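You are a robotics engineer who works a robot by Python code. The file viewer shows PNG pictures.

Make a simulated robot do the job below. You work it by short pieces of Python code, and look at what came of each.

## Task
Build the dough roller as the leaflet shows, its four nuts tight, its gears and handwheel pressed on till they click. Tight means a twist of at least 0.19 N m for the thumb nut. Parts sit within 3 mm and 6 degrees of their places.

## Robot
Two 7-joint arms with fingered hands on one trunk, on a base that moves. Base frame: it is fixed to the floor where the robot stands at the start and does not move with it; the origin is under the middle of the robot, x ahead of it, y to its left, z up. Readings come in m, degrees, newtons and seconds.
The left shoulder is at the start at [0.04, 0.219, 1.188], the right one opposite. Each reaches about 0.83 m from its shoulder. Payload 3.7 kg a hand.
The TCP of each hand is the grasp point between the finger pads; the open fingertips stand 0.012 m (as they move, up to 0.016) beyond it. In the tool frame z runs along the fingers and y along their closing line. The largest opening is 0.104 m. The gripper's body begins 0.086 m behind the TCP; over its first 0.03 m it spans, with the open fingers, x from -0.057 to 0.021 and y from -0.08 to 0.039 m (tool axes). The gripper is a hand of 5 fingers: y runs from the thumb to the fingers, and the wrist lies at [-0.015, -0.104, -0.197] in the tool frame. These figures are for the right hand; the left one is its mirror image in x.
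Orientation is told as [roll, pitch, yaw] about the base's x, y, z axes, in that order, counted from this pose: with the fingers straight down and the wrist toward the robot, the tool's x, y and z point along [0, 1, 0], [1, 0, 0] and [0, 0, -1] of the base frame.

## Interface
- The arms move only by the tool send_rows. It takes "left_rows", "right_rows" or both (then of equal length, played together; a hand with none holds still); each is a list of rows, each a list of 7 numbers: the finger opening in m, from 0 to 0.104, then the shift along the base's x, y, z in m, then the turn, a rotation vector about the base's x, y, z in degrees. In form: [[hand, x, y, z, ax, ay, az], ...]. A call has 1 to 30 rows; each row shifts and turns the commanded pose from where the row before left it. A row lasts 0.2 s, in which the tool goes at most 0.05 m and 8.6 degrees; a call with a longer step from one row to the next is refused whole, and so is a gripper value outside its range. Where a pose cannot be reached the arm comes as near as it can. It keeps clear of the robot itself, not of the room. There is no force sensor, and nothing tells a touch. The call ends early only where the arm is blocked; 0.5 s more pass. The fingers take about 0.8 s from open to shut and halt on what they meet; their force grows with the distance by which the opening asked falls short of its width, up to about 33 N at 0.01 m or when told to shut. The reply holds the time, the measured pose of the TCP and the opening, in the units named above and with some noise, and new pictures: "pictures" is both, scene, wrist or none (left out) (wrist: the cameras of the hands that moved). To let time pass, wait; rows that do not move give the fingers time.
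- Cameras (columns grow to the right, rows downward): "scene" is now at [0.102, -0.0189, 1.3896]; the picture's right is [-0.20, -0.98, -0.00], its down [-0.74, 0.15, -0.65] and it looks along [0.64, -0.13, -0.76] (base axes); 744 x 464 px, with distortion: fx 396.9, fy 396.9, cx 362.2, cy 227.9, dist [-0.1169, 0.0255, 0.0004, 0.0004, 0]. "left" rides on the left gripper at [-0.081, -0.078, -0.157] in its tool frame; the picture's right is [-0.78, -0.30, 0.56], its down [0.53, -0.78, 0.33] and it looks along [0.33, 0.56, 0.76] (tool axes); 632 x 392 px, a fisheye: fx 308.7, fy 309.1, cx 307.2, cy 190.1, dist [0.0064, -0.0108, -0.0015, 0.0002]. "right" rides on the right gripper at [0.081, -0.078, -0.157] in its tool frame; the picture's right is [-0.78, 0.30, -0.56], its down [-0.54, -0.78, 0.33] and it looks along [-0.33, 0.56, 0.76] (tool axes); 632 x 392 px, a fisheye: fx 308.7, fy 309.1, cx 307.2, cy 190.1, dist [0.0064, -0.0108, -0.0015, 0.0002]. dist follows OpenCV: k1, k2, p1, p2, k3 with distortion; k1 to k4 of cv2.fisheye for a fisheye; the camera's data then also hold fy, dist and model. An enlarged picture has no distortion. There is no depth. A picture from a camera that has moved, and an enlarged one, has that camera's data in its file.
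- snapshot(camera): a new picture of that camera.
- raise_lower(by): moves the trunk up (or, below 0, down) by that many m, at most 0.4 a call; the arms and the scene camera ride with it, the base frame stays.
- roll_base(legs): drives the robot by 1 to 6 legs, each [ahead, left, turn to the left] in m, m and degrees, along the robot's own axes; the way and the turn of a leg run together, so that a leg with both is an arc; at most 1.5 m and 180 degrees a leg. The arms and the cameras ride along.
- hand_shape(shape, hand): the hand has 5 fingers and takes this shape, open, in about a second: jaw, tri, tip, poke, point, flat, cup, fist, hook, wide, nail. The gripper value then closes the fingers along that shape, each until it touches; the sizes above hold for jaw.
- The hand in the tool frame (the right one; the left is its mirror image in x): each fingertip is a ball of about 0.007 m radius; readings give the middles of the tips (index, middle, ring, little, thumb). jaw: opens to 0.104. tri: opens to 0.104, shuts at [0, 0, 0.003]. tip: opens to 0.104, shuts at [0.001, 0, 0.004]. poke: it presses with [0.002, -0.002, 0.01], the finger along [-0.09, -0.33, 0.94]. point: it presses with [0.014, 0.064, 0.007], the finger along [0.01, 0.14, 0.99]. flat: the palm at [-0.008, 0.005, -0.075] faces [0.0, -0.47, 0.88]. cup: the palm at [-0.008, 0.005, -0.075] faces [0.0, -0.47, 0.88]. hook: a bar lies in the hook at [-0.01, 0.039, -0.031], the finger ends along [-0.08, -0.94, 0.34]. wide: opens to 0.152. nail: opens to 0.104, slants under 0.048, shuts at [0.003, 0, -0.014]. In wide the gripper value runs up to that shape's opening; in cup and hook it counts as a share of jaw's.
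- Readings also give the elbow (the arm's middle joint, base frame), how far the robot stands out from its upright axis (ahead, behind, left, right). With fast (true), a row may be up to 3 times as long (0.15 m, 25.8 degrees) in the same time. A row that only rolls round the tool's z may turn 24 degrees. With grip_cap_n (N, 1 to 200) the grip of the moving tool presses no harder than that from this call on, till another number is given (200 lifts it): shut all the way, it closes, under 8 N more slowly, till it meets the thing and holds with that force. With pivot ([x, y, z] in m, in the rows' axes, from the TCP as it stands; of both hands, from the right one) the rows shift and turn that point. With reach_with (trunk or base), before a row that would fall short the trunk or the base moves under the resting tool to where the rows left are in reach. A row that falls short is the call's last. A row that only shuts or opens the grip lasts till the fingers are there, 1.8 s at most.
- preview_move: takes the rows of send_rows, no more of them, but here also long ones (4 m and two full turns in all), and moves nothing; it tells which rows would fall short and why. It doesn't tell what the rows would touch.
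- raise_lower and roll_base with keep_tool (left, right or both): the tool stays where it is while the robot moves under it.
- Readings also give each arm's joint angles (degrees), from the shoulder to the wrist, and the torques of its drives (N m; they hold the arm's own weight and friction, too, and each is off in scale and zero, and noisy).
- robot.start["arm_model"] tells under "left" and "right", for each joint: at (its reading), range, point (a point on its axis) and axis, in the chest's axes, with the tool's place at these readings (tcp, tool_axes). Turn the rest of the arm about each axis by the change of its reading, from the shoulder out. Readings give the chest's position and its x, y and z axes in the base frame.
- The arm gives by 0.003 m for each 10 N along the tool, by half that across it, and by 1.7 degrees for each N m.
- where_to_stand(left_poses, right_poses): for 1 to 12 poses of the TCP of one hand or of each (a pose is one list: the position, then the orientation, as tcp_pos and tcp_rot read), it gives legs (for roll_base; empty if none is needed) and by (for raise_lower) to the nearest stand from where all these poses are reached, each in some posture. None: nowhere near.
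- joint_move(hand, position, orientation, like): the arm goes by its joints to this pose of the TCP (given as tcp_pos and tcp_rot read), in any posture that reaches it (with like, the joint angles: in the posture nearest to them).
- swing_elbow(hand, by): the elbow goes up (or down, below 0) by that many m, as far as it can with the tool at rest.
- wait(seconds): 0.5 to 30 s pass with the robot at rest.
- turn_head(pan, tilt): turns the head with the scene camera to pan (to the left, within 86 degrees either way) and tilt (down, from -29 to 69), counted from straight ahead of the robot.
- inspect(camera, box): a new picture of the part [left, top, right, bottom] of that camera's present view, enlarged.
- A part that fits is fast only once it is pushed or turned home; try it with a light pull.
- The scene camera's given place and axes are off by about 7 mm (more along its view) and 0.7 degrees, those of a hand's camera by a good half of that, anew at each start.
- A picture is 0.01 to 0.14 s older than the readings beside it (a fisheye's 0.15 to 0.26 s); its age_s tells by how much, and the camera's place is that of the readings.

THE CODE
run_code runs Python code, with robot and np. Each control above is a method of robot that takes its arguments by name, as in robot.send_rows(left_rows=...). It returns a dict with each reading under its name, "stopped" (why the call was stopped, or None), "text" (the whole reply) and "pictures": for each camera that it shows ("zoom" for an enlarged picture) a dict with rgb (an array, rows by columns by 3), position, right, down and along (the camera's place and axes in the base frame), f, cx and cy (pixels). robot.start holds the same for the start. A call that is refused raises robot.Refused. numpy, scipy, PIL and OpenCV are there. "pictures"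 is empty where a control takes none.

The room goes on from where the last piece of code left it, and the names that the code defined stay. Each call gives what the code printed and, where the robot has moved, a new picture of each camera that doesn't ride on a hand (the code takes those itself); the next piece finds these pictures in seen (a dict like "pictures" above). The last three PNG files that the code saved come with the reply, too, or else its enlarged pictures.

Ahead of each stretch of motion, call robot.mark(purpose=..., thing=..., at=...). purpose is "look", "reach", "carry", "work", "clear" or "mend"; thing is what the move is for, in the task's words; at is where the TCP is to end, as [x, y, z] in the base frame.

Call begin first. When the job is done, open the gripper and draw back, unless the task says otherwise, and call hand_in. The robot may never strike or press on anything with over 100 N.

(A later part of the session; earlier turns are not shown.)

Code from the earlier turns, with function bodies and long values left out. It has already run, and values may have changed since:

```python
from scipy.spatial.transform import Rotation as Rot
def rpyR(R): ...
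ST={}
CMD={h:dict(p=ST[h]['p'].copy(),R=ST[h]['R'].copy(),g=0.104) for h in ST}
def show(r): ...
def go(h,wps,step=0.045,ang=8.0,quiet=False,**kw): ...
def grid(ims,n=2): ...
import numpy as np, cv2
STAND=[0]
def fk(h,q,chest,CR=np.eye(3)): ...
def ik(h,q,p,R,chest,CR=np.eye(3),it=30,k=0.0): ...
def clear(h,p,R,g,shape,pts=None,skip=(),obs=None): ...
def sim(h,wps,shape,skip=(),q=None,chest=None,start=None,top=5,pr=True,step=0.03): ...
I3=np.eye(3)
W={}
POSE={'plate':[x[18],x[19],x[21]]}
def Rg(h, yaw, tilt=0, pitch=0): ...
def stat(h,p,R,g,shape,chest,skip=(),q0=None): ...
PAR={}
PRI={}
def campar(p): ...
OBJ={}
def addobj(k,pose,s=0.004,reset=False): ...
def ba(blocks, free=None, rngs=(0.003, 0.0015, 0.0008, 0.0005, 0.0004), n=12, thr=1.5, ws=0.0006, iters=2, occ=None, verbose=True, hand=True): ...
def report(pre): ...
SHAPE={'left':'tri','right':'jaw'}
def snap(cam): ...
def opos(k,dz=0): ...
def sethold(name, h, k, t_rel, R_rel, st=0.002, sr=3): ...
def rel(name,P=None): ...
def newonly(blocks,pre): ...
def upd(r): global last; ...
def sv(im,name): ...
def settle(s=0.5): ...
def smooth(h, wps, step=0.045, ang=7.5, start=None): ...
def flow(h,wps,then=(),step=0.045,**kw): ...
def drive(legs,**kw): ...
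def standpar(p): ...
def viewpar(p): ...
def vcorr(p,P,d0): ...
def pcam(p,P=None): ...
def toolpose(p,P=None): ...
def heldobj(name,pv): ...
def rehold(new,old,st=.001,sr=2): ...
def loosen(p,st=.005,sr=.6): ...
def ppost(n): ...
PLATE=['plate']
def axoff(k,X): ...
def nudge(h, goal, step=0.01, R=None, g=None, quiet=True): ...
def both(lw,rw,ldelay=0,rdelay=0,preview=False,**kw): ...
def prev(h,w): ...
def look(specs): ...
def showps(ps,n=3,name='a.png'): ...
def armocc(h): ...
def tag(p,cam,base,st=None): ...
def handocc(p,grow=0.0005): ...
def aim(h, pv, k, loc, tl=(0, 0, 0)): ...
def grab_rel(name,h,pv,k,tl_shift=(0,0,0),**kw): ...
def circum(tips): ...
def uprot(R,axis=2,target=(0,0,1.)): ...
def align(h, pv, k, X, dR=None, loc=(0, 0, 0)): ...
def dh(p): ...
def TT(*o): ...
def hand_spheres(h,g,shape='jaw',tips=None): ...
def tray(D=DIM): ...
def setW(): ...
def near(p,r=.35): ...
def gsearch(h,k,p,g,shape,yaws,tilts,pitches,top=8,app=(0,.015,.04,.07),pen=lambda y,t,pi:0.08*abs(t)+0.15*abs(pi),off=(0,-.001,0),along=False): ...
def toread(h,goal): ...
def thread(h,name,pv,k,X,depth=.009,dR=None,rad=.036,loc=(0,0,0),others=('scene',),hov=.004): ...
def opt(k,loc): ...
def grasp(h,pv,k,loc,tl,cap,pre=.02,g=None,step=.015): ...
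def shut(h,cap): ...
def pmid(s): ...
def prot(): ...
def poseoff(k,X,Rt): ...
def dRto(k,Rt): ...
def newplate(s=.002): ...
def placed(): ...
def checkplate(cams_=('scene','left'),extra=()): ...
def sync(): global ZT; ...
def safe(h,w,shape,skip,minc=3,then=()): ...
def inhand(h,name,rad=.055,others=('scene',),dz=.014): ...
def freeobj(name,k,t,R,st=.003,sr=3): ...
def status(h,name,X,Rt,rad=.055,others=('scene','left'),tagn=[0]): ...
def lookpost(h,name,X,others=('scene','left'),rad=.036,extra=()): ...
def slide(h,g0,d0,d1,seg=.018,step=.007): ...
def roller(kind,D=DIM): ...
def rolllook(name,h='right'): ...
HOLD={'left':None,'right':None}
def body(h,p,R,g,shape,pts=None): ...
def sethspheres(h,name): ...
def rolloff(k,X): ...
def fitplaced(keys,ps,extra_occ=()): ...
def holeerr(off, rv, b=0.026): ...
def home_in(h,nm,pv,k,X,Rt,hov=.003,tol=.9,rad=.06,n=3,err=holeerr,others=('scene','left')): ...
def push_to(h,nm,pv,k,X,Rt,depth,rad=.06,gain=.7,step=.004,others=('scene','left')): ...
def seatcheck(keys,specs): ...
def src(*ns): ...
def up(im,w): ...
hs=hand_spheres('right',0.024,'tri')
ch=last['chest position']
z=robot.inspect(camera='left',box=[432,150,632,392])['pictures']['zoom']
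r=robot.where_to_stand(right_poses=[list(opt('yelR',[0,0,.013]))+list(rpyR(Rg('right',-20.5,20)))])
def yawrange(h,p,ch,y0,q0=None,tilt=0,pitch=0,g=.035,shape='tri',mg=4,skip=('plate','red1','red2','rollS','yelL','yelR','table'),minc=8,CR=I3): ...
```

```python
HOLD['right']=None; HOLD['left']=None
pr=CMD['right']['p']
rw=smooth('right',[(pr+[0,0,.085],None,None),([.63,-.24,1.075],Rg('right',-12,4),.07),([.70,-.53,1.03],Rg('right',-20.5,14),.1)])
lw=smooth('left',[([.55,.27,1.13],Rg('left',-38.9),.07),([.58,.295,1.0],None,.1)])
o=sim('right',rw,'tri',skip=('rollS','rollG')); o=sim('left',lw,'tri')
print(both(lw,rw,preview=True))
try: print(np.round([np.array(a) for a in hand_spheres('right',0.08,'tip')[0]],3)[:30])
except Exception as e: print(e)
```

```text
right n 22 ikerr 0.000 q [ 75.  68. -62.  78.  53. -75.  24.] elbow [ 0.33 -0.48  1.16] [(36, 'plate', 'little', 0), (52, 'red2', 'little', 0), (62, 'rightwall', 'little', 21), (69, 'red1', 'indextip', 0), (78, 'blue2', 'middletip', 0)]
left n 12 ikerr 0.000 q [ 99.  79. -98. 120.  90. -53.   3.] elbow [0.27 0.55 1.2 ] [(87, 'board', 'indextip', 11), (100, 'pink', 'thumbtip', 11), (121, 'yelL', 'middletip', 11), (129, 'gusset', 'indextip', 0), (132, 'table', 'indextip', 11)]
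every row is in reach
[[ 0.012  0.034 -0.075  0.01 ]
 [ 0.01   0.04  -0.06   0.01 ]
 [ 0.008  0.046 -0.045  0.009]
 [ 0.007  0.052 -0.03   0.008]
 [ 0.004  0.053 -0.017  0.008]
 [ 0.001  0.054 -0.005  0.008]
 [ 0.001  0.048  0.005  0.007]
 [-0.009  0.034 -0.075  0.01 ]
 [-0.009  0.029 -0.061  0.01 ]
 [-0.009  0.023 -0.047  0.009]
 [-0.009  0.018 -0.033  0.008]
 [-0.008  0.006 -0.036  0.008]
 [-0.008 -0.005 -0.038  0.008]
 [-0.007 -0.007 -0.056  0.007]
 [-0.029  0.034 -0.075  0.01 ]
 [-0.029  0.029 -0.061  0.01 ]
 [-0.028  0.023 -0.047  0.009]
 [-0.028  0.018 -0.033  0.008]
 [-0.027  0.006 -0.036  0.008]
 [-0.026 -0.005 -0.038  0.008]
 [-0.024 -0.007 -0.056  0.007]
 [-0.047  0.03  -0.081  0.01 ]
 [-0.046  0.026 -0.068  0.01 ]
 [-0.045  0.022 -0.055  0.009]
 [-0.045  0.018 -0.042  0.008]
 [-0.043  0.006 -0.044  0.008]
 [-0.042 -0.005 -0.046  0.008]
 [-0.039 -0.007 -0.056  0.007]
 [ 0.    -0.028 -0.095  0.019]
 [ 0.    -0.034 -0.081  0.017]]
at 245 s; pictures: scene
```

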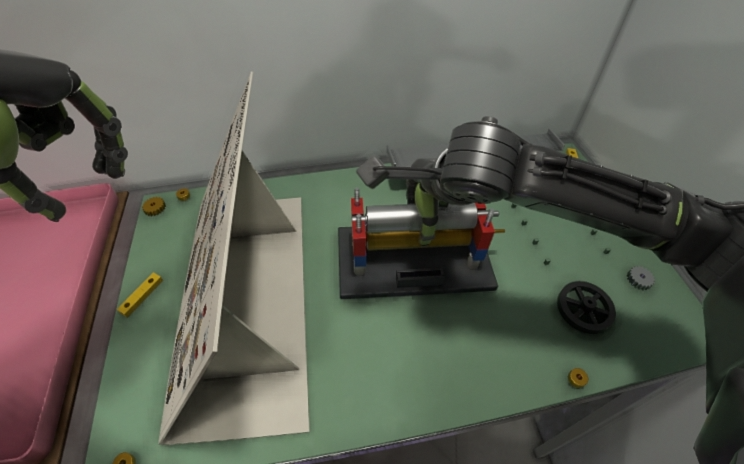

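```python
robot.mark(purpose='reach',thing='yellow bars',at=[.70,-.53,1.03])
r=both(lw,rw); show(r)
for h in('left','right'):
    r=robot.hand_shape(shape='tip',hand=h); upd(r); SHAPE[h]='tip'; CMD[h]['g']=.104; print(h,r[h+'_fingertips'],r[h+'_finger_gap'])
robot.mark(purpose='reach',thing='yellow bars',at=[.755,-.53,1.03])
r=drive([[.055,0,0]]); r=settle(); show(r)
sv(grid([snap('left'),snap('right')],2),'a.png')
```

```text
left [0.5798 0.2964 1.0016] [ -0.1   0.  -38.9] gap 0.098 err [-0.2  1.4  1.6]
right [ 0.6981 -0.5275  1.0322] [-14.1   0.  -20.4] gap 0.0985 err [-1.9  2.5  2.2]
left [[-0.0001, 0.0556, 0.0031], [0.0089, -0.0038, -0.0456], [0.0246, -0.0069, -0.0551], [0.036, -0.0075, -0.0622], [-0.0006, -0.059, 0.0007]] 0.0941
right [[-0.0001, 0.0576, 0.0029], [-0.0089, -0.0026, -0.0455], [-0.0251, -0.0066, -0.0565], [-0.0371, -0.0081, -0.0625], [0.0003, -0.0595, 0.0007]] 0.0932
stand [0.2052 0.0191 0.1   ] None [0.2092, 0.0195, 1.185]
left [0.6345 0.2968 1.0007] [ -0.2   0.1 -38.9] gap 0.095 err [-1.2 -0.4  0.7]
right [ 0.7535 -0.5266  1.0326] [-14.1   0.  -20.4] gap 0.0984 err [-1.2 -0.4  1.5]
at 252 s; pictures: scene, a.png
```

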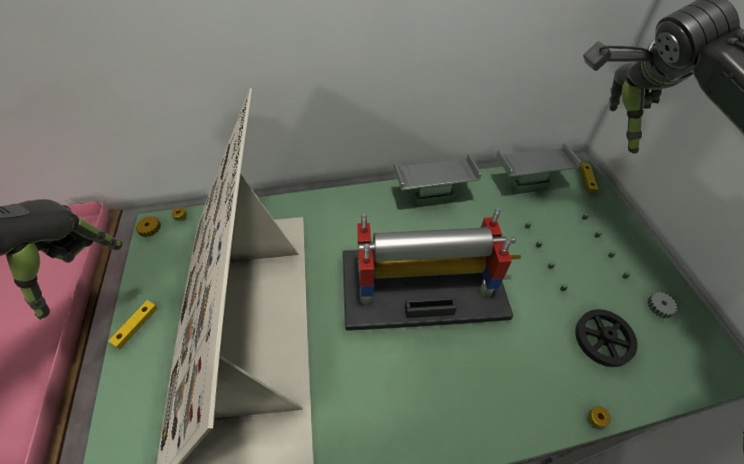

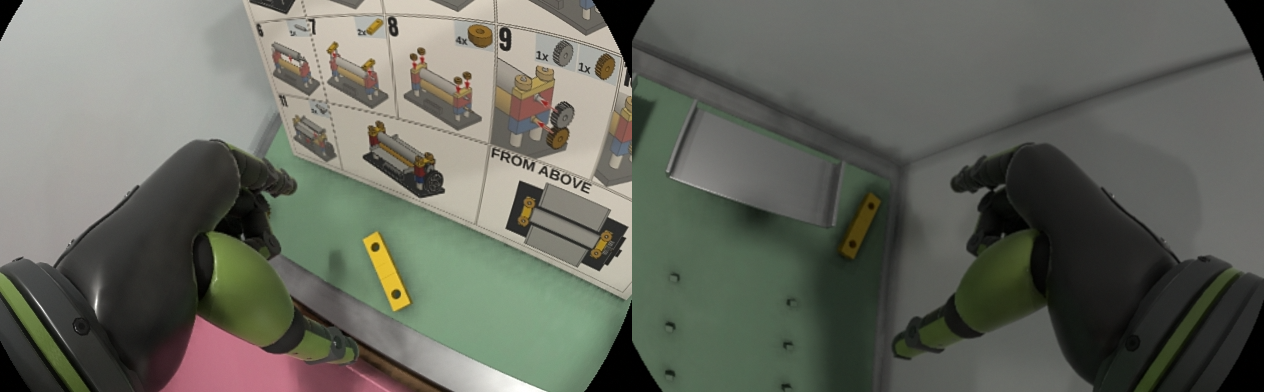

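```python
s=snap('scene'); print(standpar(s),campar(s),viewpar(s)); l=snap('left'); print(standpar(l),campar(l),viewpar(l))
print([k for k in OBJ if not k.startswith(('p_','H','h'))][:80])
print({k:(round(PAR[k],4),PRI[k]) for k in PAR if k.startswith(('yel','gear','nut','wheel','tray')) and '_' not in k})
```

```text
['st2.x', 'st2.y', 'st2.h'] ['scene.0', 'scene.1', 'scene.2', 'scene.3', 'scene.4', 'scene.5'] ["v('scene', 252.1).0", "v('scene', 252.1).1", "v('scene', 252.1).2", "v('scene', 252.1).3", "v('scene', 252.1).4", "v('scene', 252.1).5", 'st2.x', 'st2.y', 'st2.h']
['st2.x', 'st2.y', 'st2.h'] ['left.0', 'left.1', 'left.2', 'left.3', 'left.4', 'left.5'] ["v('left', 252.1).0", "v('left', 252.1).1", "v('left', 252.1).2", "v('left', 252.1).3", "v('left', 252.1).4", "v('left', 252.1).5", 'st2.x', 'st2.y', 'st2.h']
['plate', 'blue1', 'blue2', 'red1', 'red2', 'yelR', 'yelL', 'spL', 'spF', 'spR', 'spM', 'nutNR', 'nutNL', 'nutFL', 'gearG', 'gearS', 'wheel', 'nutB', 'rollG', 'rollS', 'tray1', 'tray2', 'b1@87.9', 'b1i@91.6', 'plate1', 'b2@110.1', 'blue2n', 'b2@119.3', 'b2b@124.0', 'b2bi@126.8', 'plate2', 'stuck', 'b3@138.5', 'b3_1@140.5', 'b3_2@144.2', 'plate3', 'rg@156.1', 'rg2@157.1', 'rg3@165.9', 'rg4@169.7', 'rg5@171.9', 'rg6@173.7', 'r1@184.7', 'r1b@188.2', 'r1c@188.2', 'r1c_3@189.7', 'r1d_4@190.2', 'r1d_5@190.7', 'r1d_6@191.8', 'r1d_7@192.3', 'r1d_8@192.8', 'r1d_9@193.9', 'r1d_10@195.8', 'r1d_11@197.9', 'r2@210.4', 'r2b_12@214.8', 'r2b_13@216.1', 'r2b_14@217.1', 'r2b_15@218.3', 'r2b_16@220.3', 'r2b_17@221.9', 'rs@235.0', 'rs2@239.3', 'rs3@241.1', 'rs4@242.8']
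{'yelR.x': (0.8033, (0.8090161634379864, 0.01)), 'yelR.y': (-0.5711, (-0.5742516778447657, 0.01)), 'yelR.a': (-20.5133, (-19.96150553200041, 3.0)), 'yelL.x': (0.6354, (0.6358974110881134, 0.01)), 'yelL.y': (0.2914, (0.29977576734944233, 0.01)), 'yelL.a': (-38.884, (-38.72122113370912, 3.0)), 'nutNR.x': (0.3768, (0.3761940734039262, 0.01)), 'nutNR.y': (-0.3267, (-0.32694465338207823, 0.01)), 'nutNR.a': (0.0, (0.0, 0.001)), 'nutNL.x': (0.3813, (0.3804058276236452, 0.01)), 'nutNL.y': (0.2755, (0.28313561539887755, 0.01)), 'nutNL.a': (-0.0, (0.0, 0.001)), 'nutFL.x': (0.8593, (0.859327817617037, 0.01)), 'nutFL.y': (0.251, (0.2509708358584446, 0.01)), 'nutFL.a': (0.0, (0.0, 0.001)), 'gearG.x': (0.8424, (0.8423921242508973, 0.01)), 'gearG.y': (0.3089, (0.3088997579841363, 0.01)), 'gearG.a': (0.0, (0.0, 0.001)), 'gearS.x': (0.5091, (0.5091092142401878, 0.01)), 'gearS.y': (-0.5311, (-0.531082452887832, 0.01)), 'gearS.a': (0.0, (0.0, 0.001)), 'wheel.x': (0.4789, (0.4788402972573364, 0.01)), 'wheel.y': (-0.4014, (-0.40159345442028943, 0.01)), 'wheel.a': (0.0, (0.0, 0.001)), 'nutB.x': (0.8503, (0.8502901086459307, 0.01)), 'nutB.y': (0.1102, (0.11022459754218, 0.01)), 'nutB.a': (0.0, (0.0, 0.001)), 'tray1.x': (0.8094, (0.812, 0.01)), 'tray1.y': (-0.2316, (-0.2325, 0.01)), 'tray1.a': (-0.4244, (0.0, 3.0)), 'tray2.x': (0.8078, (0.812, 0.01)), 'tray2.y': (-0.4325, (-0.438, 0.01)), 'tray2.a': (-0.3462, (0.0, 3.0))}
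at 254 s; pictures: none, as the robot has not moved
```

```python
pl=PLATE[0]
specs=[('scene',opos(pl,.04),.13,[pl]),('scene',ppost('NL')+[.02,0,-.02],.05,[pl]),('scene',ppost('NR')+[.02,0,-.02],.05,[pl]),('scene',opos('tray1'),.08,['tray1']),('scene',opos('tray2'),.08,['tray2']),('scene',opos('wheel'),.06,['wheel']),('scene',opos('nutNR'),.03,['nutNR']),
 ('scene',opos('yelL'),.06,['yelL']),('scene',opos('yelR'),.06,['yelR']),('left',opos('yelL'),.06,['yelL']),('right',opos('yelR'),.06,['yelR']),('right',opos('tray2'),.09,['tray2'])]
B,ps,nb=look(specs)
for p in ps: p['occ']=placed()+[W['board']]
for k in('yelL','yelR'): addobj(k,POSE[k],.006,True)
ba(nb,free=newonly(nb,['yel']),rngs=(.008,.005,.003,.0015,.0008)); report('st2'); report('yel')
showps(ps,4)
```

```text
[('plate3', 'scene', 365, 0.2), ('plate3', 'scene', 104, 0.29), ('plate3', 'scene', 83, 0.23), ('tray1', 'scene', 201, 0.23), ('tray2', 'scene', 209, 0.3), ('wheel', 'scene', 159, 0.15), ('nutNR', 'scene', 116, 0.27), ('yelL', 'scene', 181, 0.07), ('yelR', 'scene', 177, 0.12), ('yelL', 'left', 181, 0.08), ('yelR', 'right', 178, 0.06), ('tray2', 'right', 198, 0.39)]
{'scene.0': (5.41, 0.0), 'scene.1': (-5.02, 0.0), 'scene.2': (-4.48, 0.0), 'scene.3': (-1.15, 0.0), 'scene.4': (-6.0, 0.0), 'scene.5': (-2.97, 0.0), 'spL.x': (546.69, 0.0), 'spL.y': (311.32, 0.0), 'spL.a': (-0.0, 0.0), 'spF.x': (858.8, 0.0), 'spF.y': (-127.43, 0.0), 'spF.a': (-0.0, 0.0), 'spR.x': (639.49, 0.0), 'spR.y': (-591.96, 0.0), 'spR.a': (0.0, 0.0), 'spM.x': (486.14, 0.0), 'spM.y': (-11.44, 0.0), 'spM.a': (0.0, 0.0), 'tray1.x': (809.4, 0.0), 'tray1.y': (-231.6, 0.0), 'tray1.a': (-0.42, 0.0), 'tray2.x': (807.78, 0.0), 'tray2.y': (-432.48, 0.0), 'tray2.a': (-0.35, 0.0), 'st1.x': (1.28, 0.0), 'st1.y': (1.67, 0.0), 'st1.h': (-1.85, 0.0), 'stuck.t0':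 (611.9, 0.0), 'stuck.r0': (-3.42, 0.0), 'stuck.t1': (-249.9, 0.0), 'stuck.r1': (0.1, 0.0), 'stuck.t2': (981.03, 0.0), 'stuck.r2': (-15.11, 0.0), 'st2.x': (2.23, 0.45), 'st2.y': (0.58, 0.49), 'st2.h': (-0.68, 0.82)}
{'left.0': (-0.42, 0.0), 'left.1': (-4.19, 0.0), 'left.2': (6.18, 0.0), 'left.3': (2.65, 0.0), 'left.4': (5.35, 0.0), 'left.5': (-3.54, 0.0), 'yelR.x': (802.28, 0.14), 'yelR.y': (-570.84, 0.15), 'yelR.a': (-20.46, 0.12), 'yelL.x': (635.68, 0.16), 'yelL.y': (291.17, 0.19), 'yelL.a': (-38.84, 0.14)}
at 257 s; pictures: a.png
```

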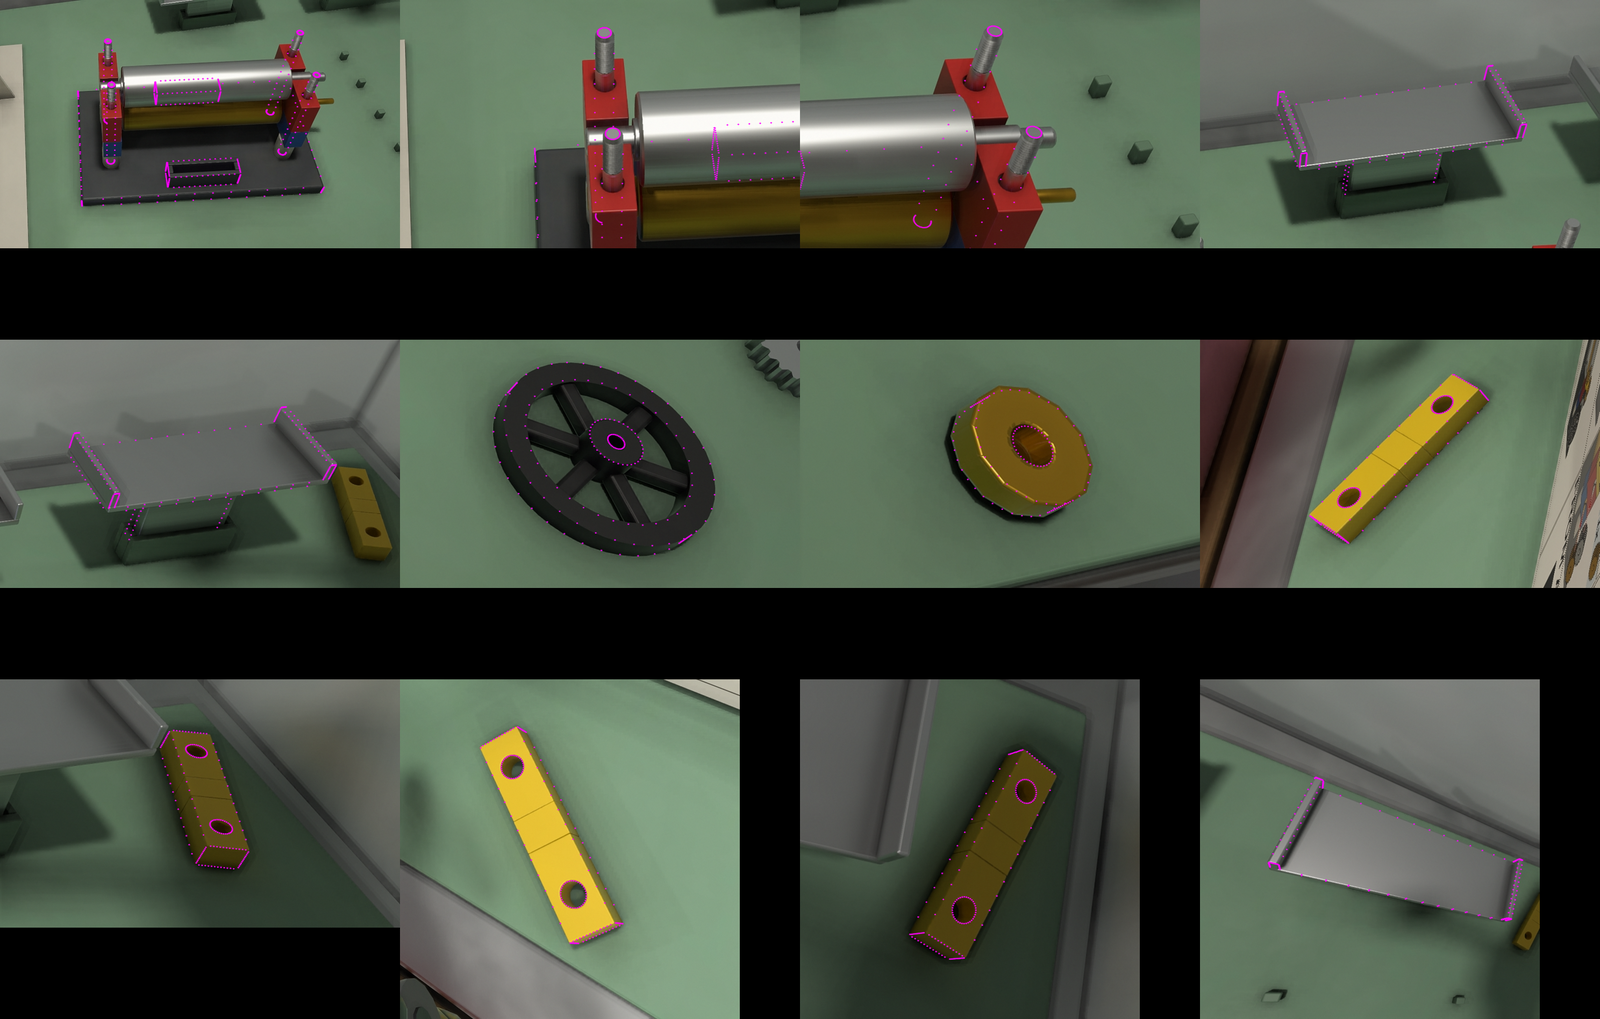

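```python
sync()
G={}
for h,k,tilt in(('left','yelL',0),('right','yelR',13)):
    R=Rg(h,PAR[k+'.a'],tilt,.9); pv=B[h]
    tp,tR=toolpose(pv); Rc=CMD[h]['R']; dR=R@tR.T   # true orientation wanted
    _,t,Ro=OBJ[k][0](PAR); tl=np.array([0,-.001,.003]); X=t+Ro@np.array([0,0,.0085])
    goal=pv['st'][h]['p']+(X-R@tl-tp)
    G[h]=dict(goal=goal,R=dR@Rc,Rt=R,k=k,tl=tl)
    c=toread(h,goal); print(h,goal,np.degrees(Rot.from_matrix(tR@ST[h]['R'].T).as_rotvec()),(tp-ST[h]['p'])*1000)
    w=smooth(h,[(c+[0,0,.075],dR@Rc,None),(c+[0,0,.02],None,None)])+[(c,None,None,.01)]
    G[h]['w']=w; sim(h,w,'tip',skip=(k,))
print(both(G['left']['w'],G['right']['w'],preview=True))
```

```text
left [0.6353 0.2892 0.8683] [ 0.0647 -0.0666  0.0696] [ 1.11    1.4204 -0.5402]
left n 7 ikerr 0.000 q [  85.   74. -109.  115.   73.  -32.    8.] elbow [0.35 0.54 1.17] [(-2, 'table', 'thumbtip', 6), (27, 'gusset', 'index', 6), (28, 'board', 'index', 6), (43, 'pink', 'thumb', 5), (139, 'gearG', 'index', 6)]
right [ 0.8016 -0.5696  0.8683] [ 0.0845  0.1082 -0.0148] [ 1.7689 -0.9525 -0.6661]
right n 9 ikerr 0.000 q [ 63.  55. -65.  50.  52. -49.  20.] elbow [ 0.43 -0.45  1.11] [(-2, 'table', 'thumbtip', 8), (19, 'tray2', 'thumb', 8), (23, 'rightwall', 'little', 5), (38, 'backwall', 'index', 5), (118, 'tray1', 'camera', 8)]
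every row is in reach
at 259 s; pictures: scene
```

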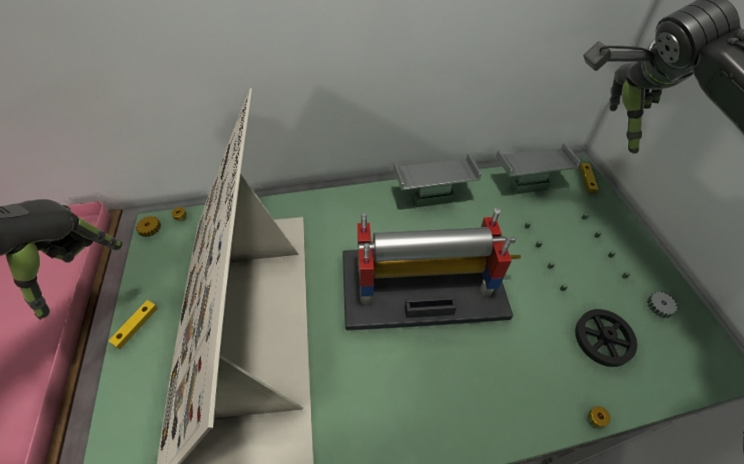

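```python
robot.mark(purpose='reach',thing='yellow bars',at=G['right']['goal'].round(4).tolist())
r=both(G['left']['w'],G['right']['w'],ldelay=2); r=settle()
ims=[]
for h in('left','right'):
    print(h,(G[h]['goal']-ST[h]['p'])*1000,r[h+'_fingertips'][0],r[h+'_fingertips'][4],r[h+'_finger_gap'])
B,ps,nb=look([('left',opos('yelL',.005),.07,['yelL']),('right',opos('yelR',.005),.07,['yelR']),('scene',opos('yelL',.005),.08,['yelL']),('scene',opos('yelR',.005),.07,['yelR'])])
ba(nb,free=newonly(nb,[]),rngs=(.004,.002,.0008))
for h in('left','right'):
    tp,tR=toolpose(B[h]); _,t,Ro=OBJ[G[h]['k']][0](PAR)
    tips=[Ro.T@(tp+tR@np.array(r[h+'_fingertips'][i])-t)*1000 for i in(0,4)]; print(h,'index,thumb in bar frame',np.round(tips,1))
showps(ps,2)
```

```text
left [-1.2854 -1.6489 -0.5323] [-0.0001, 0.0556, 0.0031] [-0.0004, -0.0571, 0.0015] 0.0916
right [-0.961   1.108  -1.3833] [-0.0007, 0.0578, 0.0021] [0.0004, -0.0599, 0.0021] 0.0984
[('yelL', 'left', 180, 0.08), ('yelR', 'right', 136, 0.15), ('yelL', 'scene', 181, 0.13), ('yelR', 'scene', 111, 0.09)]
left index,thumb in bar frame [[ 56.8   1.4   8.1]
 [-55.9   1.2   8.2]]
right index,thumb in bar frame [[ 59.5   0.1  10.1]
 [-58.2   1.2   8.4]]
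at 262 s; pictures: scene, a.png
```

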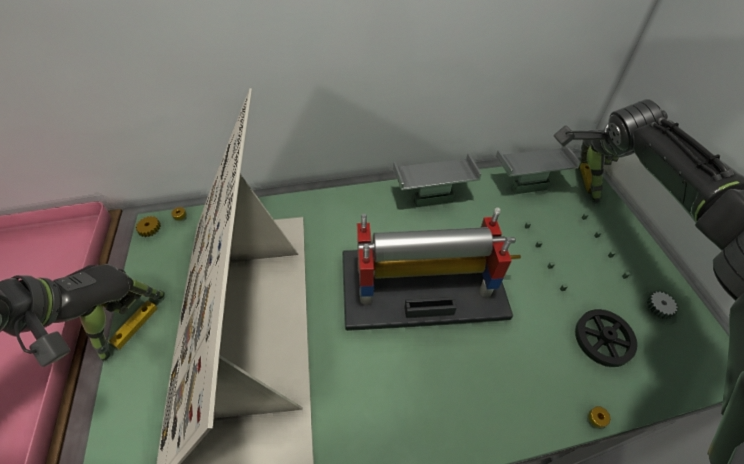

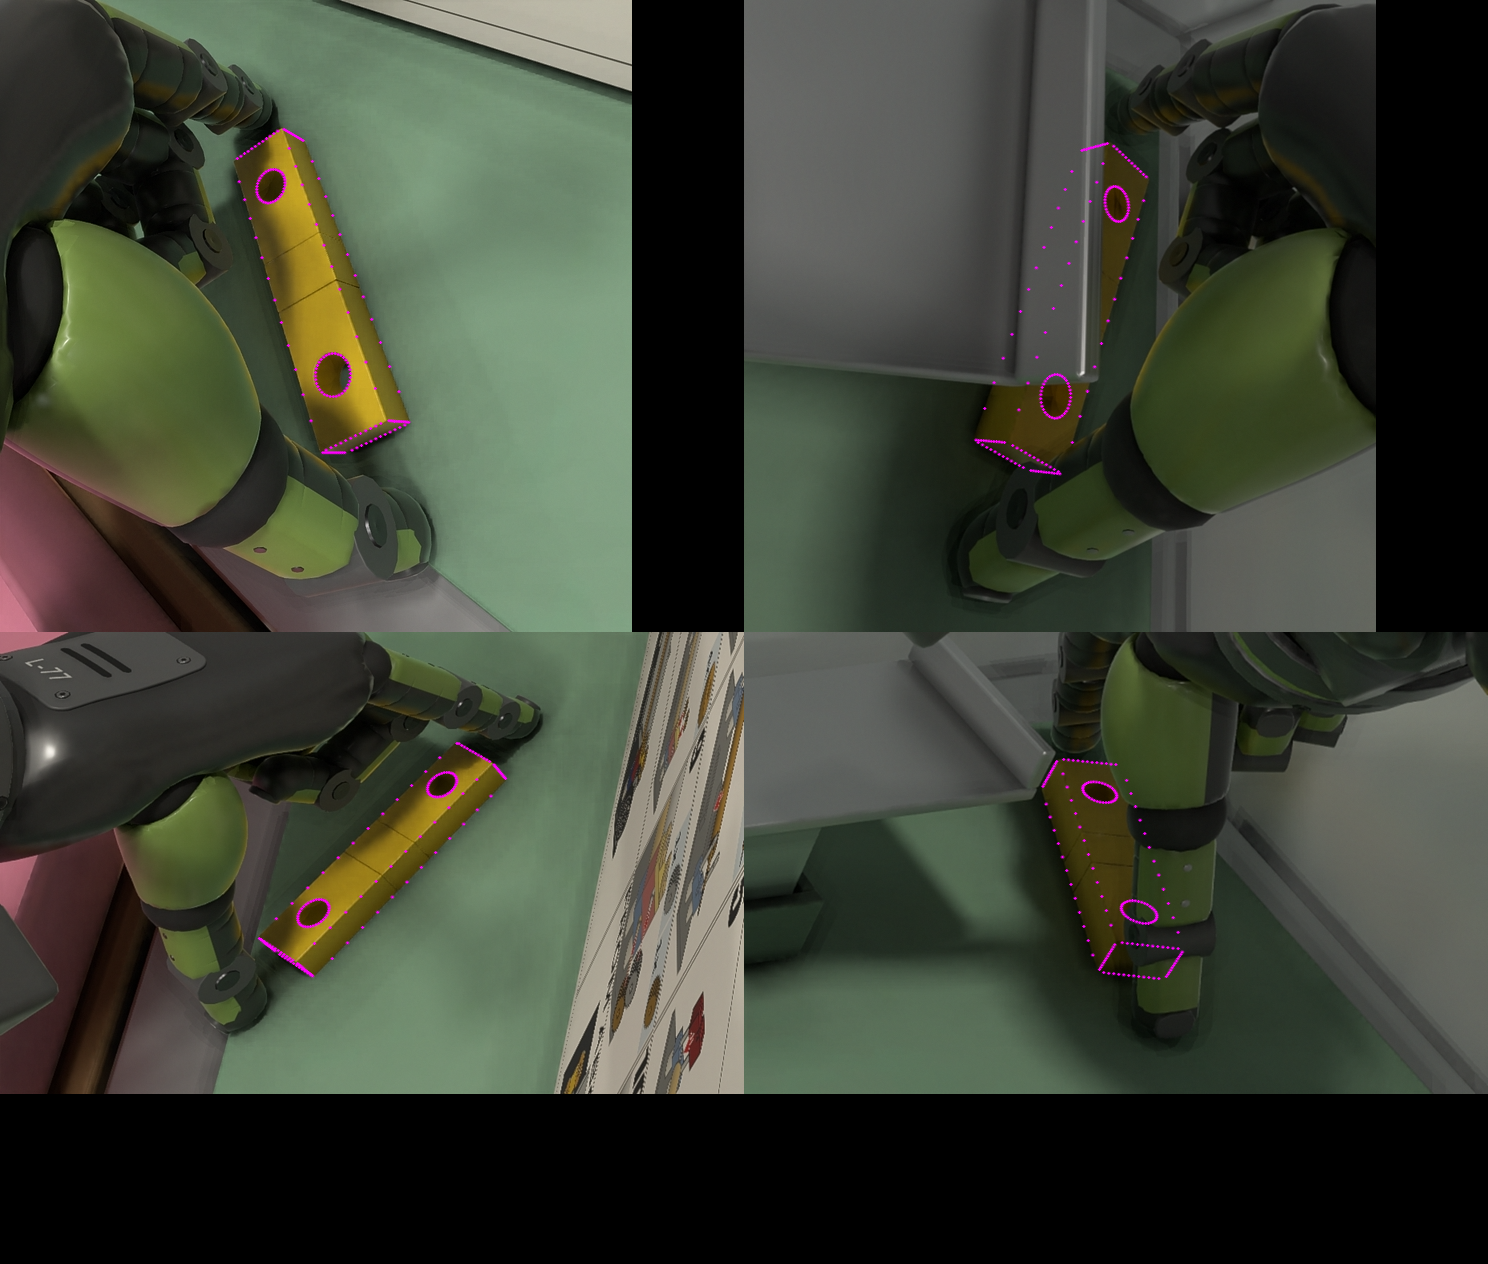

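```python
RELS={}
for h in('left','right'):
    tp,tR=toolpose(B[h]); _,t,Ro=OBJ[G[h]['k']][0](PAR); RELS[h]=(tR.T@(t-tp),tR.T@Ro)
r=both([(None,None,0.)],[(None,None,0.)],grip_cap_n=10)
for h in('left','right'): print(h,r[h+'_fingertips'][0],r[h+'_fingertips'][4],r[h+'_finger_gap'])
robot.mark(purpose='carry',thing='yellow bars',at=(ST['right']['p']+[0,0,.025]).round(4).tolist())
w={h:[(CMD[h]['p']+[0,0,.006],None,None,.003),(CMD[h]['p']+[0,0,.024],None,None,.009)] for h in CMD}
r=both(w['left'],w['right']); r=settle(); PS=[]
for h,nm in(('left','yl'),('right','yr')):
    print(h,r[h+'_fingertips'][0],r[h+'_fingertips'][4],r[h+'_finger_gap'])
    sethold(nm,h,G[h]['k'],*RELS[h],.002,4); print(RELS[h][0]*1000)
    pv,k,ps=inhand(h,nm,dz=.005); PS+=ps
showps(PS,2)
```

```text
left [0.0001, 0.0474, 0.0052] [-0.0009, -0.049, 0.0025] 0.0865
right [-0.0003, 0.0451, 0.0039] [-0.0015, -0.0505, 0.0026] 0.0757
left [-0.0004, 0.047, 0.0058] [0.0003, -0.043, 0.0024] 0.0853
[-1.5613 -1.2962 10.4234]
[('yl@267.0', 'left', 150, 0.07), ('yl@267.0', 'scene', 154, 0.1)]
in hand [-1.8019  0.5416 11.793 ] [0.3986 0.7285 0.0166] gap 0.0853
right [0.0006, 0.0421, 0.0043] [0.0, -0.047, 0.0038] 0.0755
[ 1.3244 -1.7878 11.274 ]
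[('yr@267.0', 'right', 154, 0.1), ('yr@267.0', 'scene', 119, 0.1)]
in hand [ 2.7164 -2.938  11.7418] [-0.4832  0.2642 -0.0736] gap 0.0755
at 267 s; pictures: scene, a.png
```

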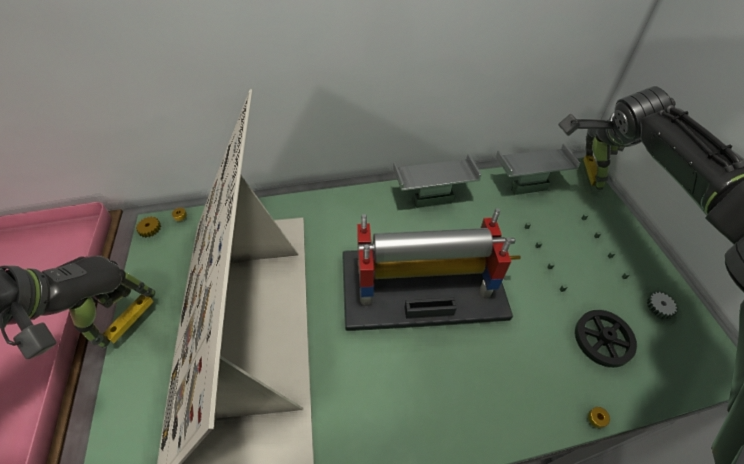

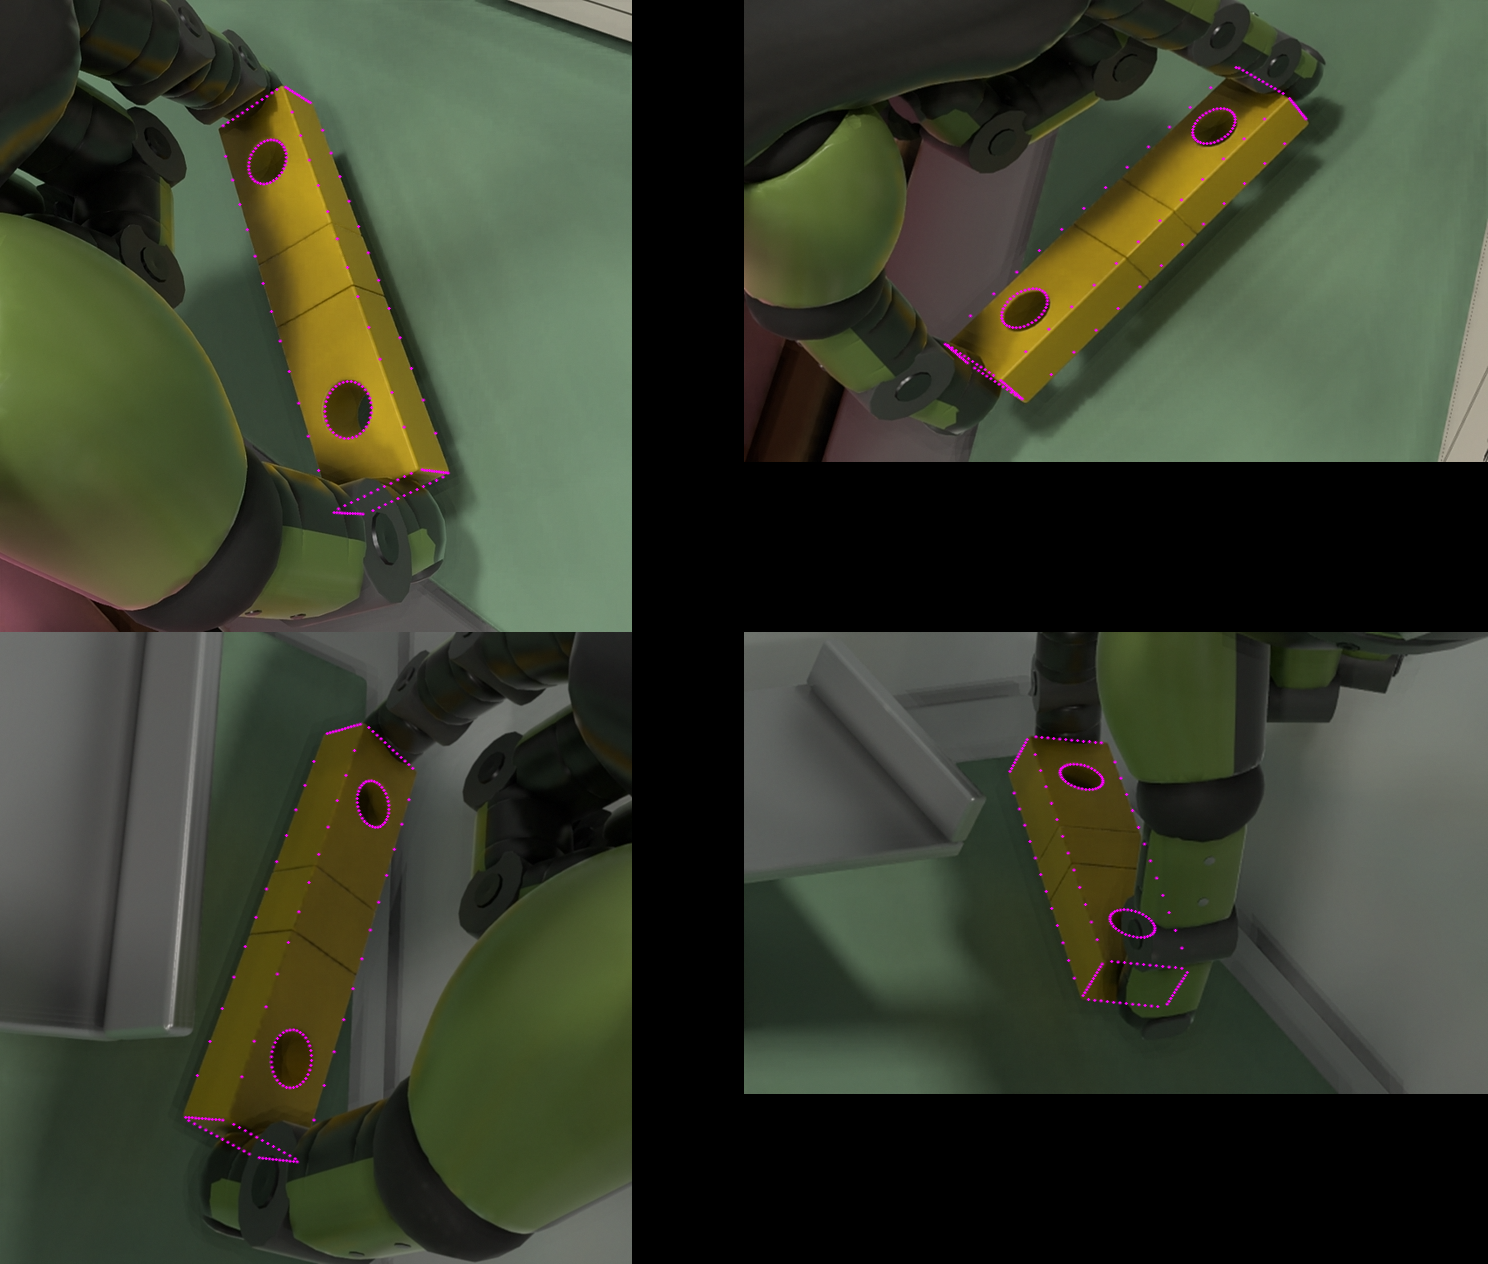

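```python
def place_pose(h,name,X,Rt):
    t,Rr=rel(name); R=Rt@Rr.T; s=f'st{STAND[0]}'
    return np.array(X)-R@t-[PAR[s+'.x'],PAR[s+'.y'],0],R
sethspheres('left','yl'); sethspheres('right','yr')
XR=pmid('R'); Rt=prot(); pR,RR=place_pose('right','yr',XR+[0,0,.009],Rt); print(pR,rpyR(RR))
c=CMD['right']['p']; cl=CMD['left']['p']
rw=smooth('right',[(c+[-.004,0,.09],None,None),(c+[-.05,.07,.165],None,None),(pR+[.01,-.03,.04],RR,None),(pR+[0,0,.012],None,None)],step=.04)+[(pR,None,None,.007)]
lw=smooth('left',[(cl+[-.01,0,.12],None,None),([.58,.26,1.17],None,None),([.55,.16,1.2],None,None)],step=.04)
sim('right',rw,'tip',skip=('yelR',)); sim('left',lw,'tip',skip=('yelL',)); print(both(lw,rw,preview=True))
```

```text
[ 0.6156 -0.2508  1.0224] [-12.7113  -0.9637  -7.5704]
right n 27 ikerr 0.000 q [  75.   63.  -66.  136.   52. -102.   66.] elbow [ 0.4  -0.47  1.15] [(7, 'plate', 'held', 26), (23, 'rightwall', 'little', 0), (27, 'rollS', 'held', 26), (37, 'tray2', 'thumb', 0), (38, 'red2', 'held', 26)]
left n 22 ikerr 0.000 q [123.  58. -79. 127. 106. -78.  36.] elbow [0.4  0.5  1.29] [(38, 'table', 'held', 0), (56, 'board', 'held', 0), (56, 'gusset', 'held', 0), (63, 'pink', 'held', 0), (159, 'gearG', 'little', 0)]
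every row is in reach
at 267 s; pictures: scene
```

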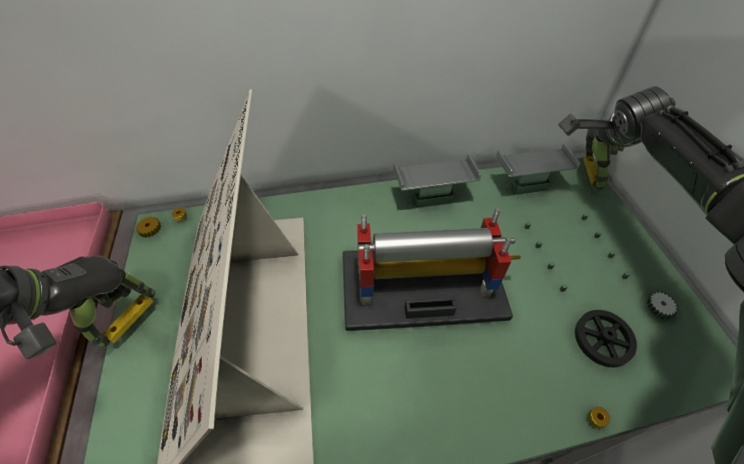

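```python
robot.mark(purpose='carry',thing='yellow bar',at=pR.round(4).tolist())
r=both(lw,rw); r=settle(); show(r)
nm,pv,k,ps,off,rv,slip=status('right','yr',XR,Rt,rad=.06)
showps(ps,3)
```

```text
left [0.5512 0.1625 1.2007] [  0.   -0.9 -38.9] gap 0.0822 err [1.2 2.5 0.7]
right [ 0.6146 -0.2519  1.0235] [-12.9  -0.9  -7.6] gap 0.0755 err [-1.  -1.1  1.1]
[('r', 153, 0.1), ('r', 43, 0.44), ('r', 159, 0.31), ('s', 100, 0.13), ('s', 11, 0.29), ('s', 174, 0.25), ('l', 151, 0.11), ('l', 72, 0.42), ('l', 196, 0.39)]
off [ 1.03 -0.18 10.06] rot [-0.5  -0.06  0.26] slip [-0.11  0.42  0.38] gap 0.0755
at 271 s; pictures: scene, a.png
```

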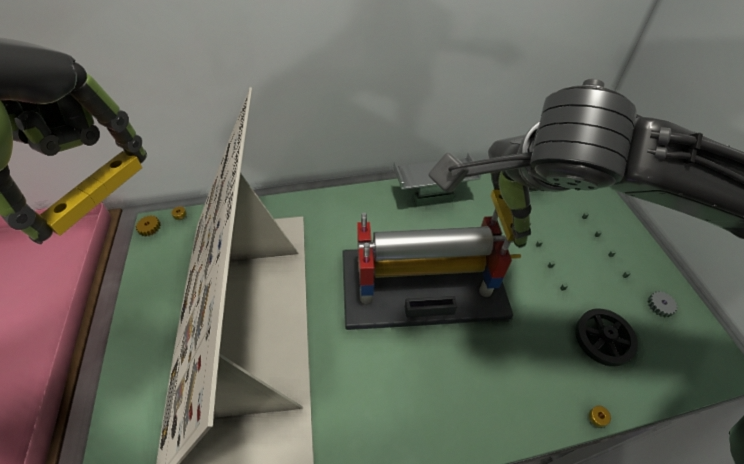

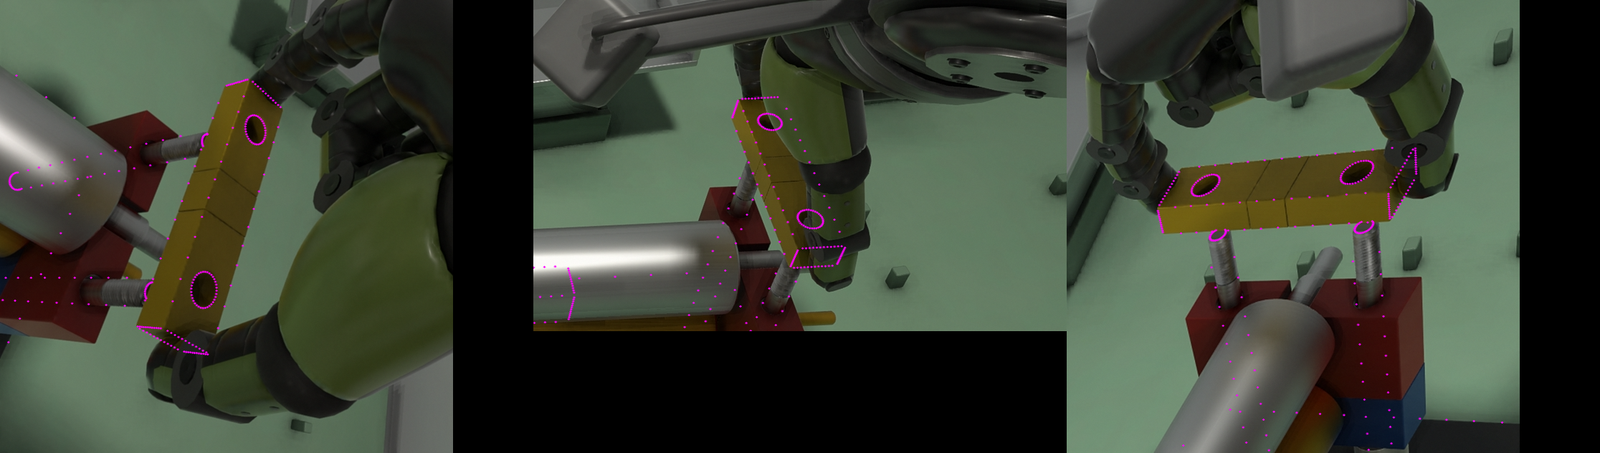

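```python
robot.mark(purpose='carry',thing='yellow bar',at=(pR-[0,0,.041]).round(4).tolist())
ok,nm,pv,k,ps=home_in('right',nm,pv,k,XR,Rt); print(ok)
if ok:
    nm,pv,k,ps,off,rv,slip=push_to('right',nm,pv,k,XR,Rt,.014)
showps(ps,3)
```

```text
[('r', 154, 0.07), ('r', 13, 0.44), ('r', 131, 0.23), ('s', 100, 0.08), ('s', 11, 0.18), ('s', 191, 0.21), ('l', 154, 0.12), ('l', 15, 0.45), ('l', 128, 0.33)]
off [-0.04  0.58  2.83] rot [-0.06 -0.02  0.15] slip [-0.04  0.08  0.1 ] gap 0.0755
err 0.64
True
[('r', 119, 0.12), ('r', 71, 0.32), ('r', 144, 0.34), ('s', 68, 0.15), ('s', 27, 0.21), ('s', 216, 0.26), ('l', 111, 0.2), ('l', 86, 0.32), ('l', 215, 0.34)]
off [  0.18  -0.74 -15.36] rot [ 0.62 -0.41 -0.1 ] slip [-0.15  0.2   0.59] gap 0.0755
at 274 s; pictures: scene, a.png
```

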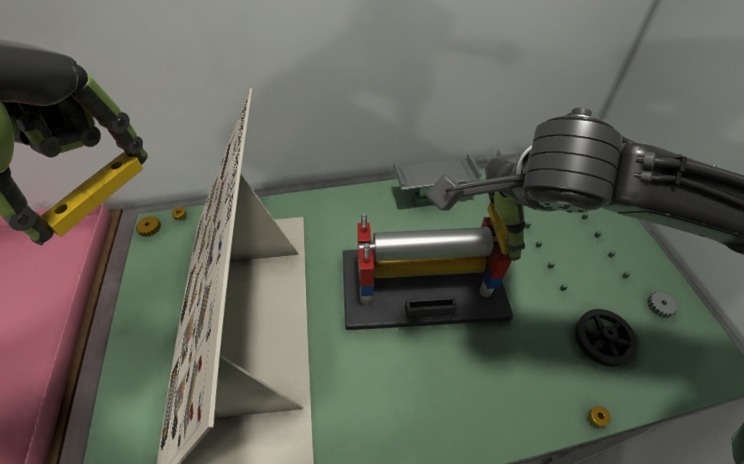

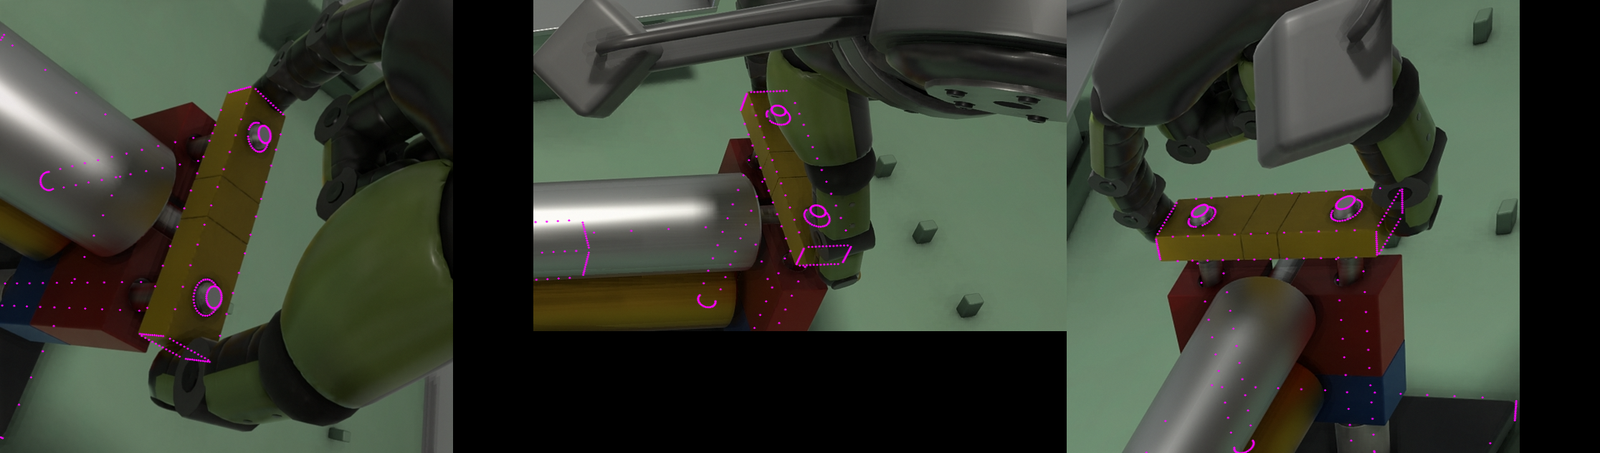

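```python
nm,pv,k,ps,off,rv,slip=push_to('right',nm,pv,k,XR,Rt,.0255,gain=.9,step=.003)
if off[2]<-22.5 and abs(slip[2])<1.5:
    c=CMD['right']['p']+[-.5*off[0]/1000,-.5*off[1]/1000,-(.0322+off[2]/1000)]
    go('right',[(c,None,None,.004)],quiet=True); r=settle()
    nm,pv,k,ps,off,rv,slip=status('right',nm,XR,Rt,rad=.06)
showps(ps,3)
```

```text
[('r', 126, 0.15), ('r', 56, 0.28), ('r', 108, 0.28), ('s', 75, 0.23), ('s', 0, 0), ('s', 192, 0.21), ('l', 108, 0.2), ('l', 52, 0.36), ('l', 183, 0.33)]
off [ -0.16   0.1  -24.75] rot [-0.62  0.04 -0.29] slip [ 0.11 -0.15  0.08] gap 0.0755
[('r', 121, 0.19), ('r', 67, 0.49), ('r', 103, 0.2), ('s', 74, 0.25), ('s', 0, 0), ('s', 200, 0.21), ('l', 80, 0.26), ('l', 51, 0.24), ('l', 191, 0.32)]
off [ -0.69  -0.02 -30.8 ] rot [-0.31  0.39  0.01] slip [-0.09  0.03 -0.5 ] gap 0.0755
at 278 s; pictures: scene, a.png
```

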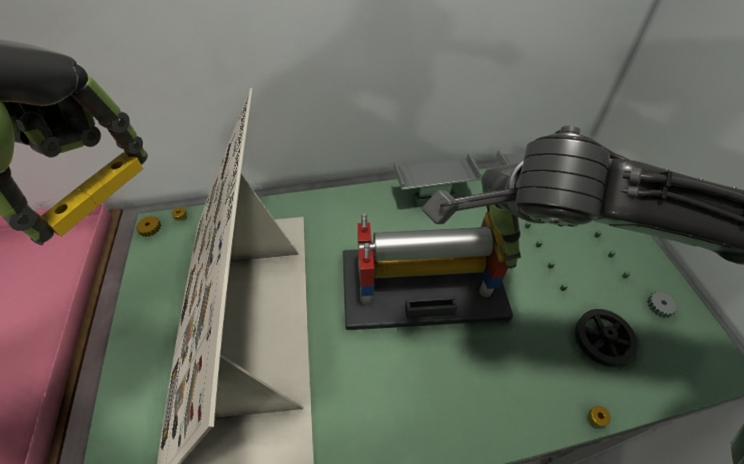

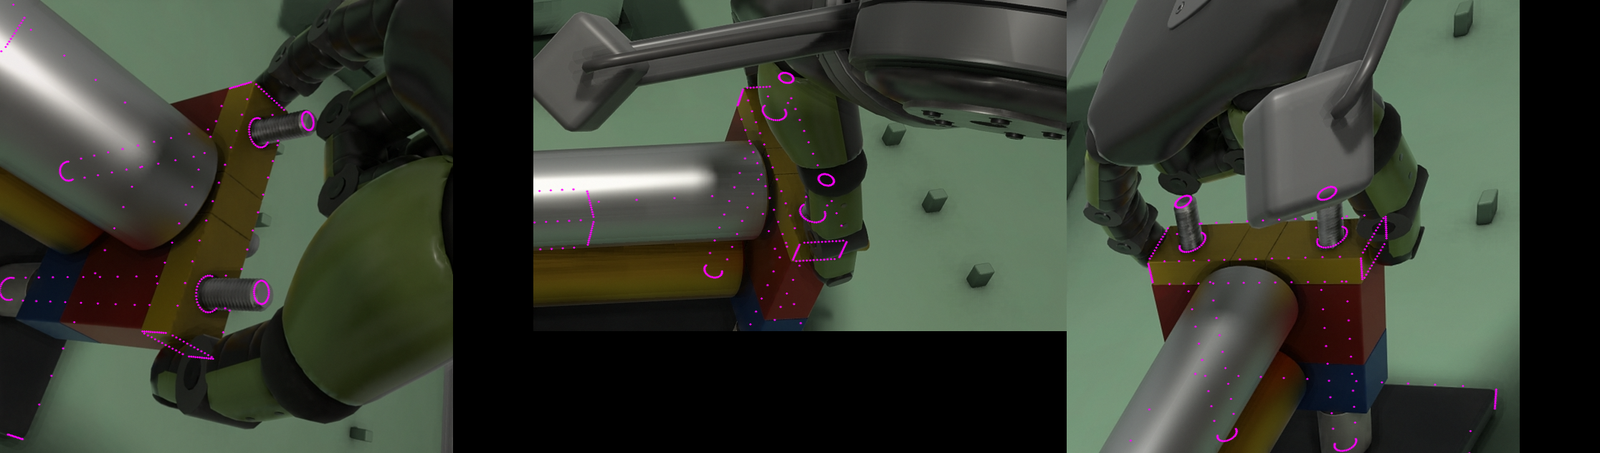

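```python
robot.mark(purpose='clear',thing='yellow bar',at=(ST['right']['p']).round(4).tolist())
r=go('right',[(None,None,.1)],quiet=True); r=settle(); HOLD['right']=None
POSE['yelR']=[XR[0],XR[1],POSE['plate'][2],XR[2]-.0325]; setW()
ps=seatcheck(['yelR','red2'],[('right',XR-[0,0,.035],.06),('left',XR-[0,0,.035],.06),('scene',XR-[0,0,.035],.06)])
```

```text
[('p_yelR', 'r', 135, 0.1), ('p_red2', 'r', 75, 0.11), ('p_yelR', 'l', 101, 0.08), ('p_red2', 'l', 75, 0.15), ('p_yelR', 's', 73, 0.13), ('p_red2', 's', 73, 0.1), ('p_yelR', 's', 78, 0.14), ('p_red2', 's', 72, 0.11), ('p_yelR', 'l', 103, 0.12), ('p_red2', 'l', 75, 0.14)]
yelR [ -0.46 -92.82 113.25] [ 0.01 -0.15 -0.21] sd [np.float64(0.1), np.float64(0.16), np.float64(0.19)]
red2 [  0.59 -92.85  71.93] [ 0.3  -0.23 -0.06] sd [np.float64(0.1), np.float64(0.16), np.float64(0.23)]
at 284 s; pictures: scene, a.png
```

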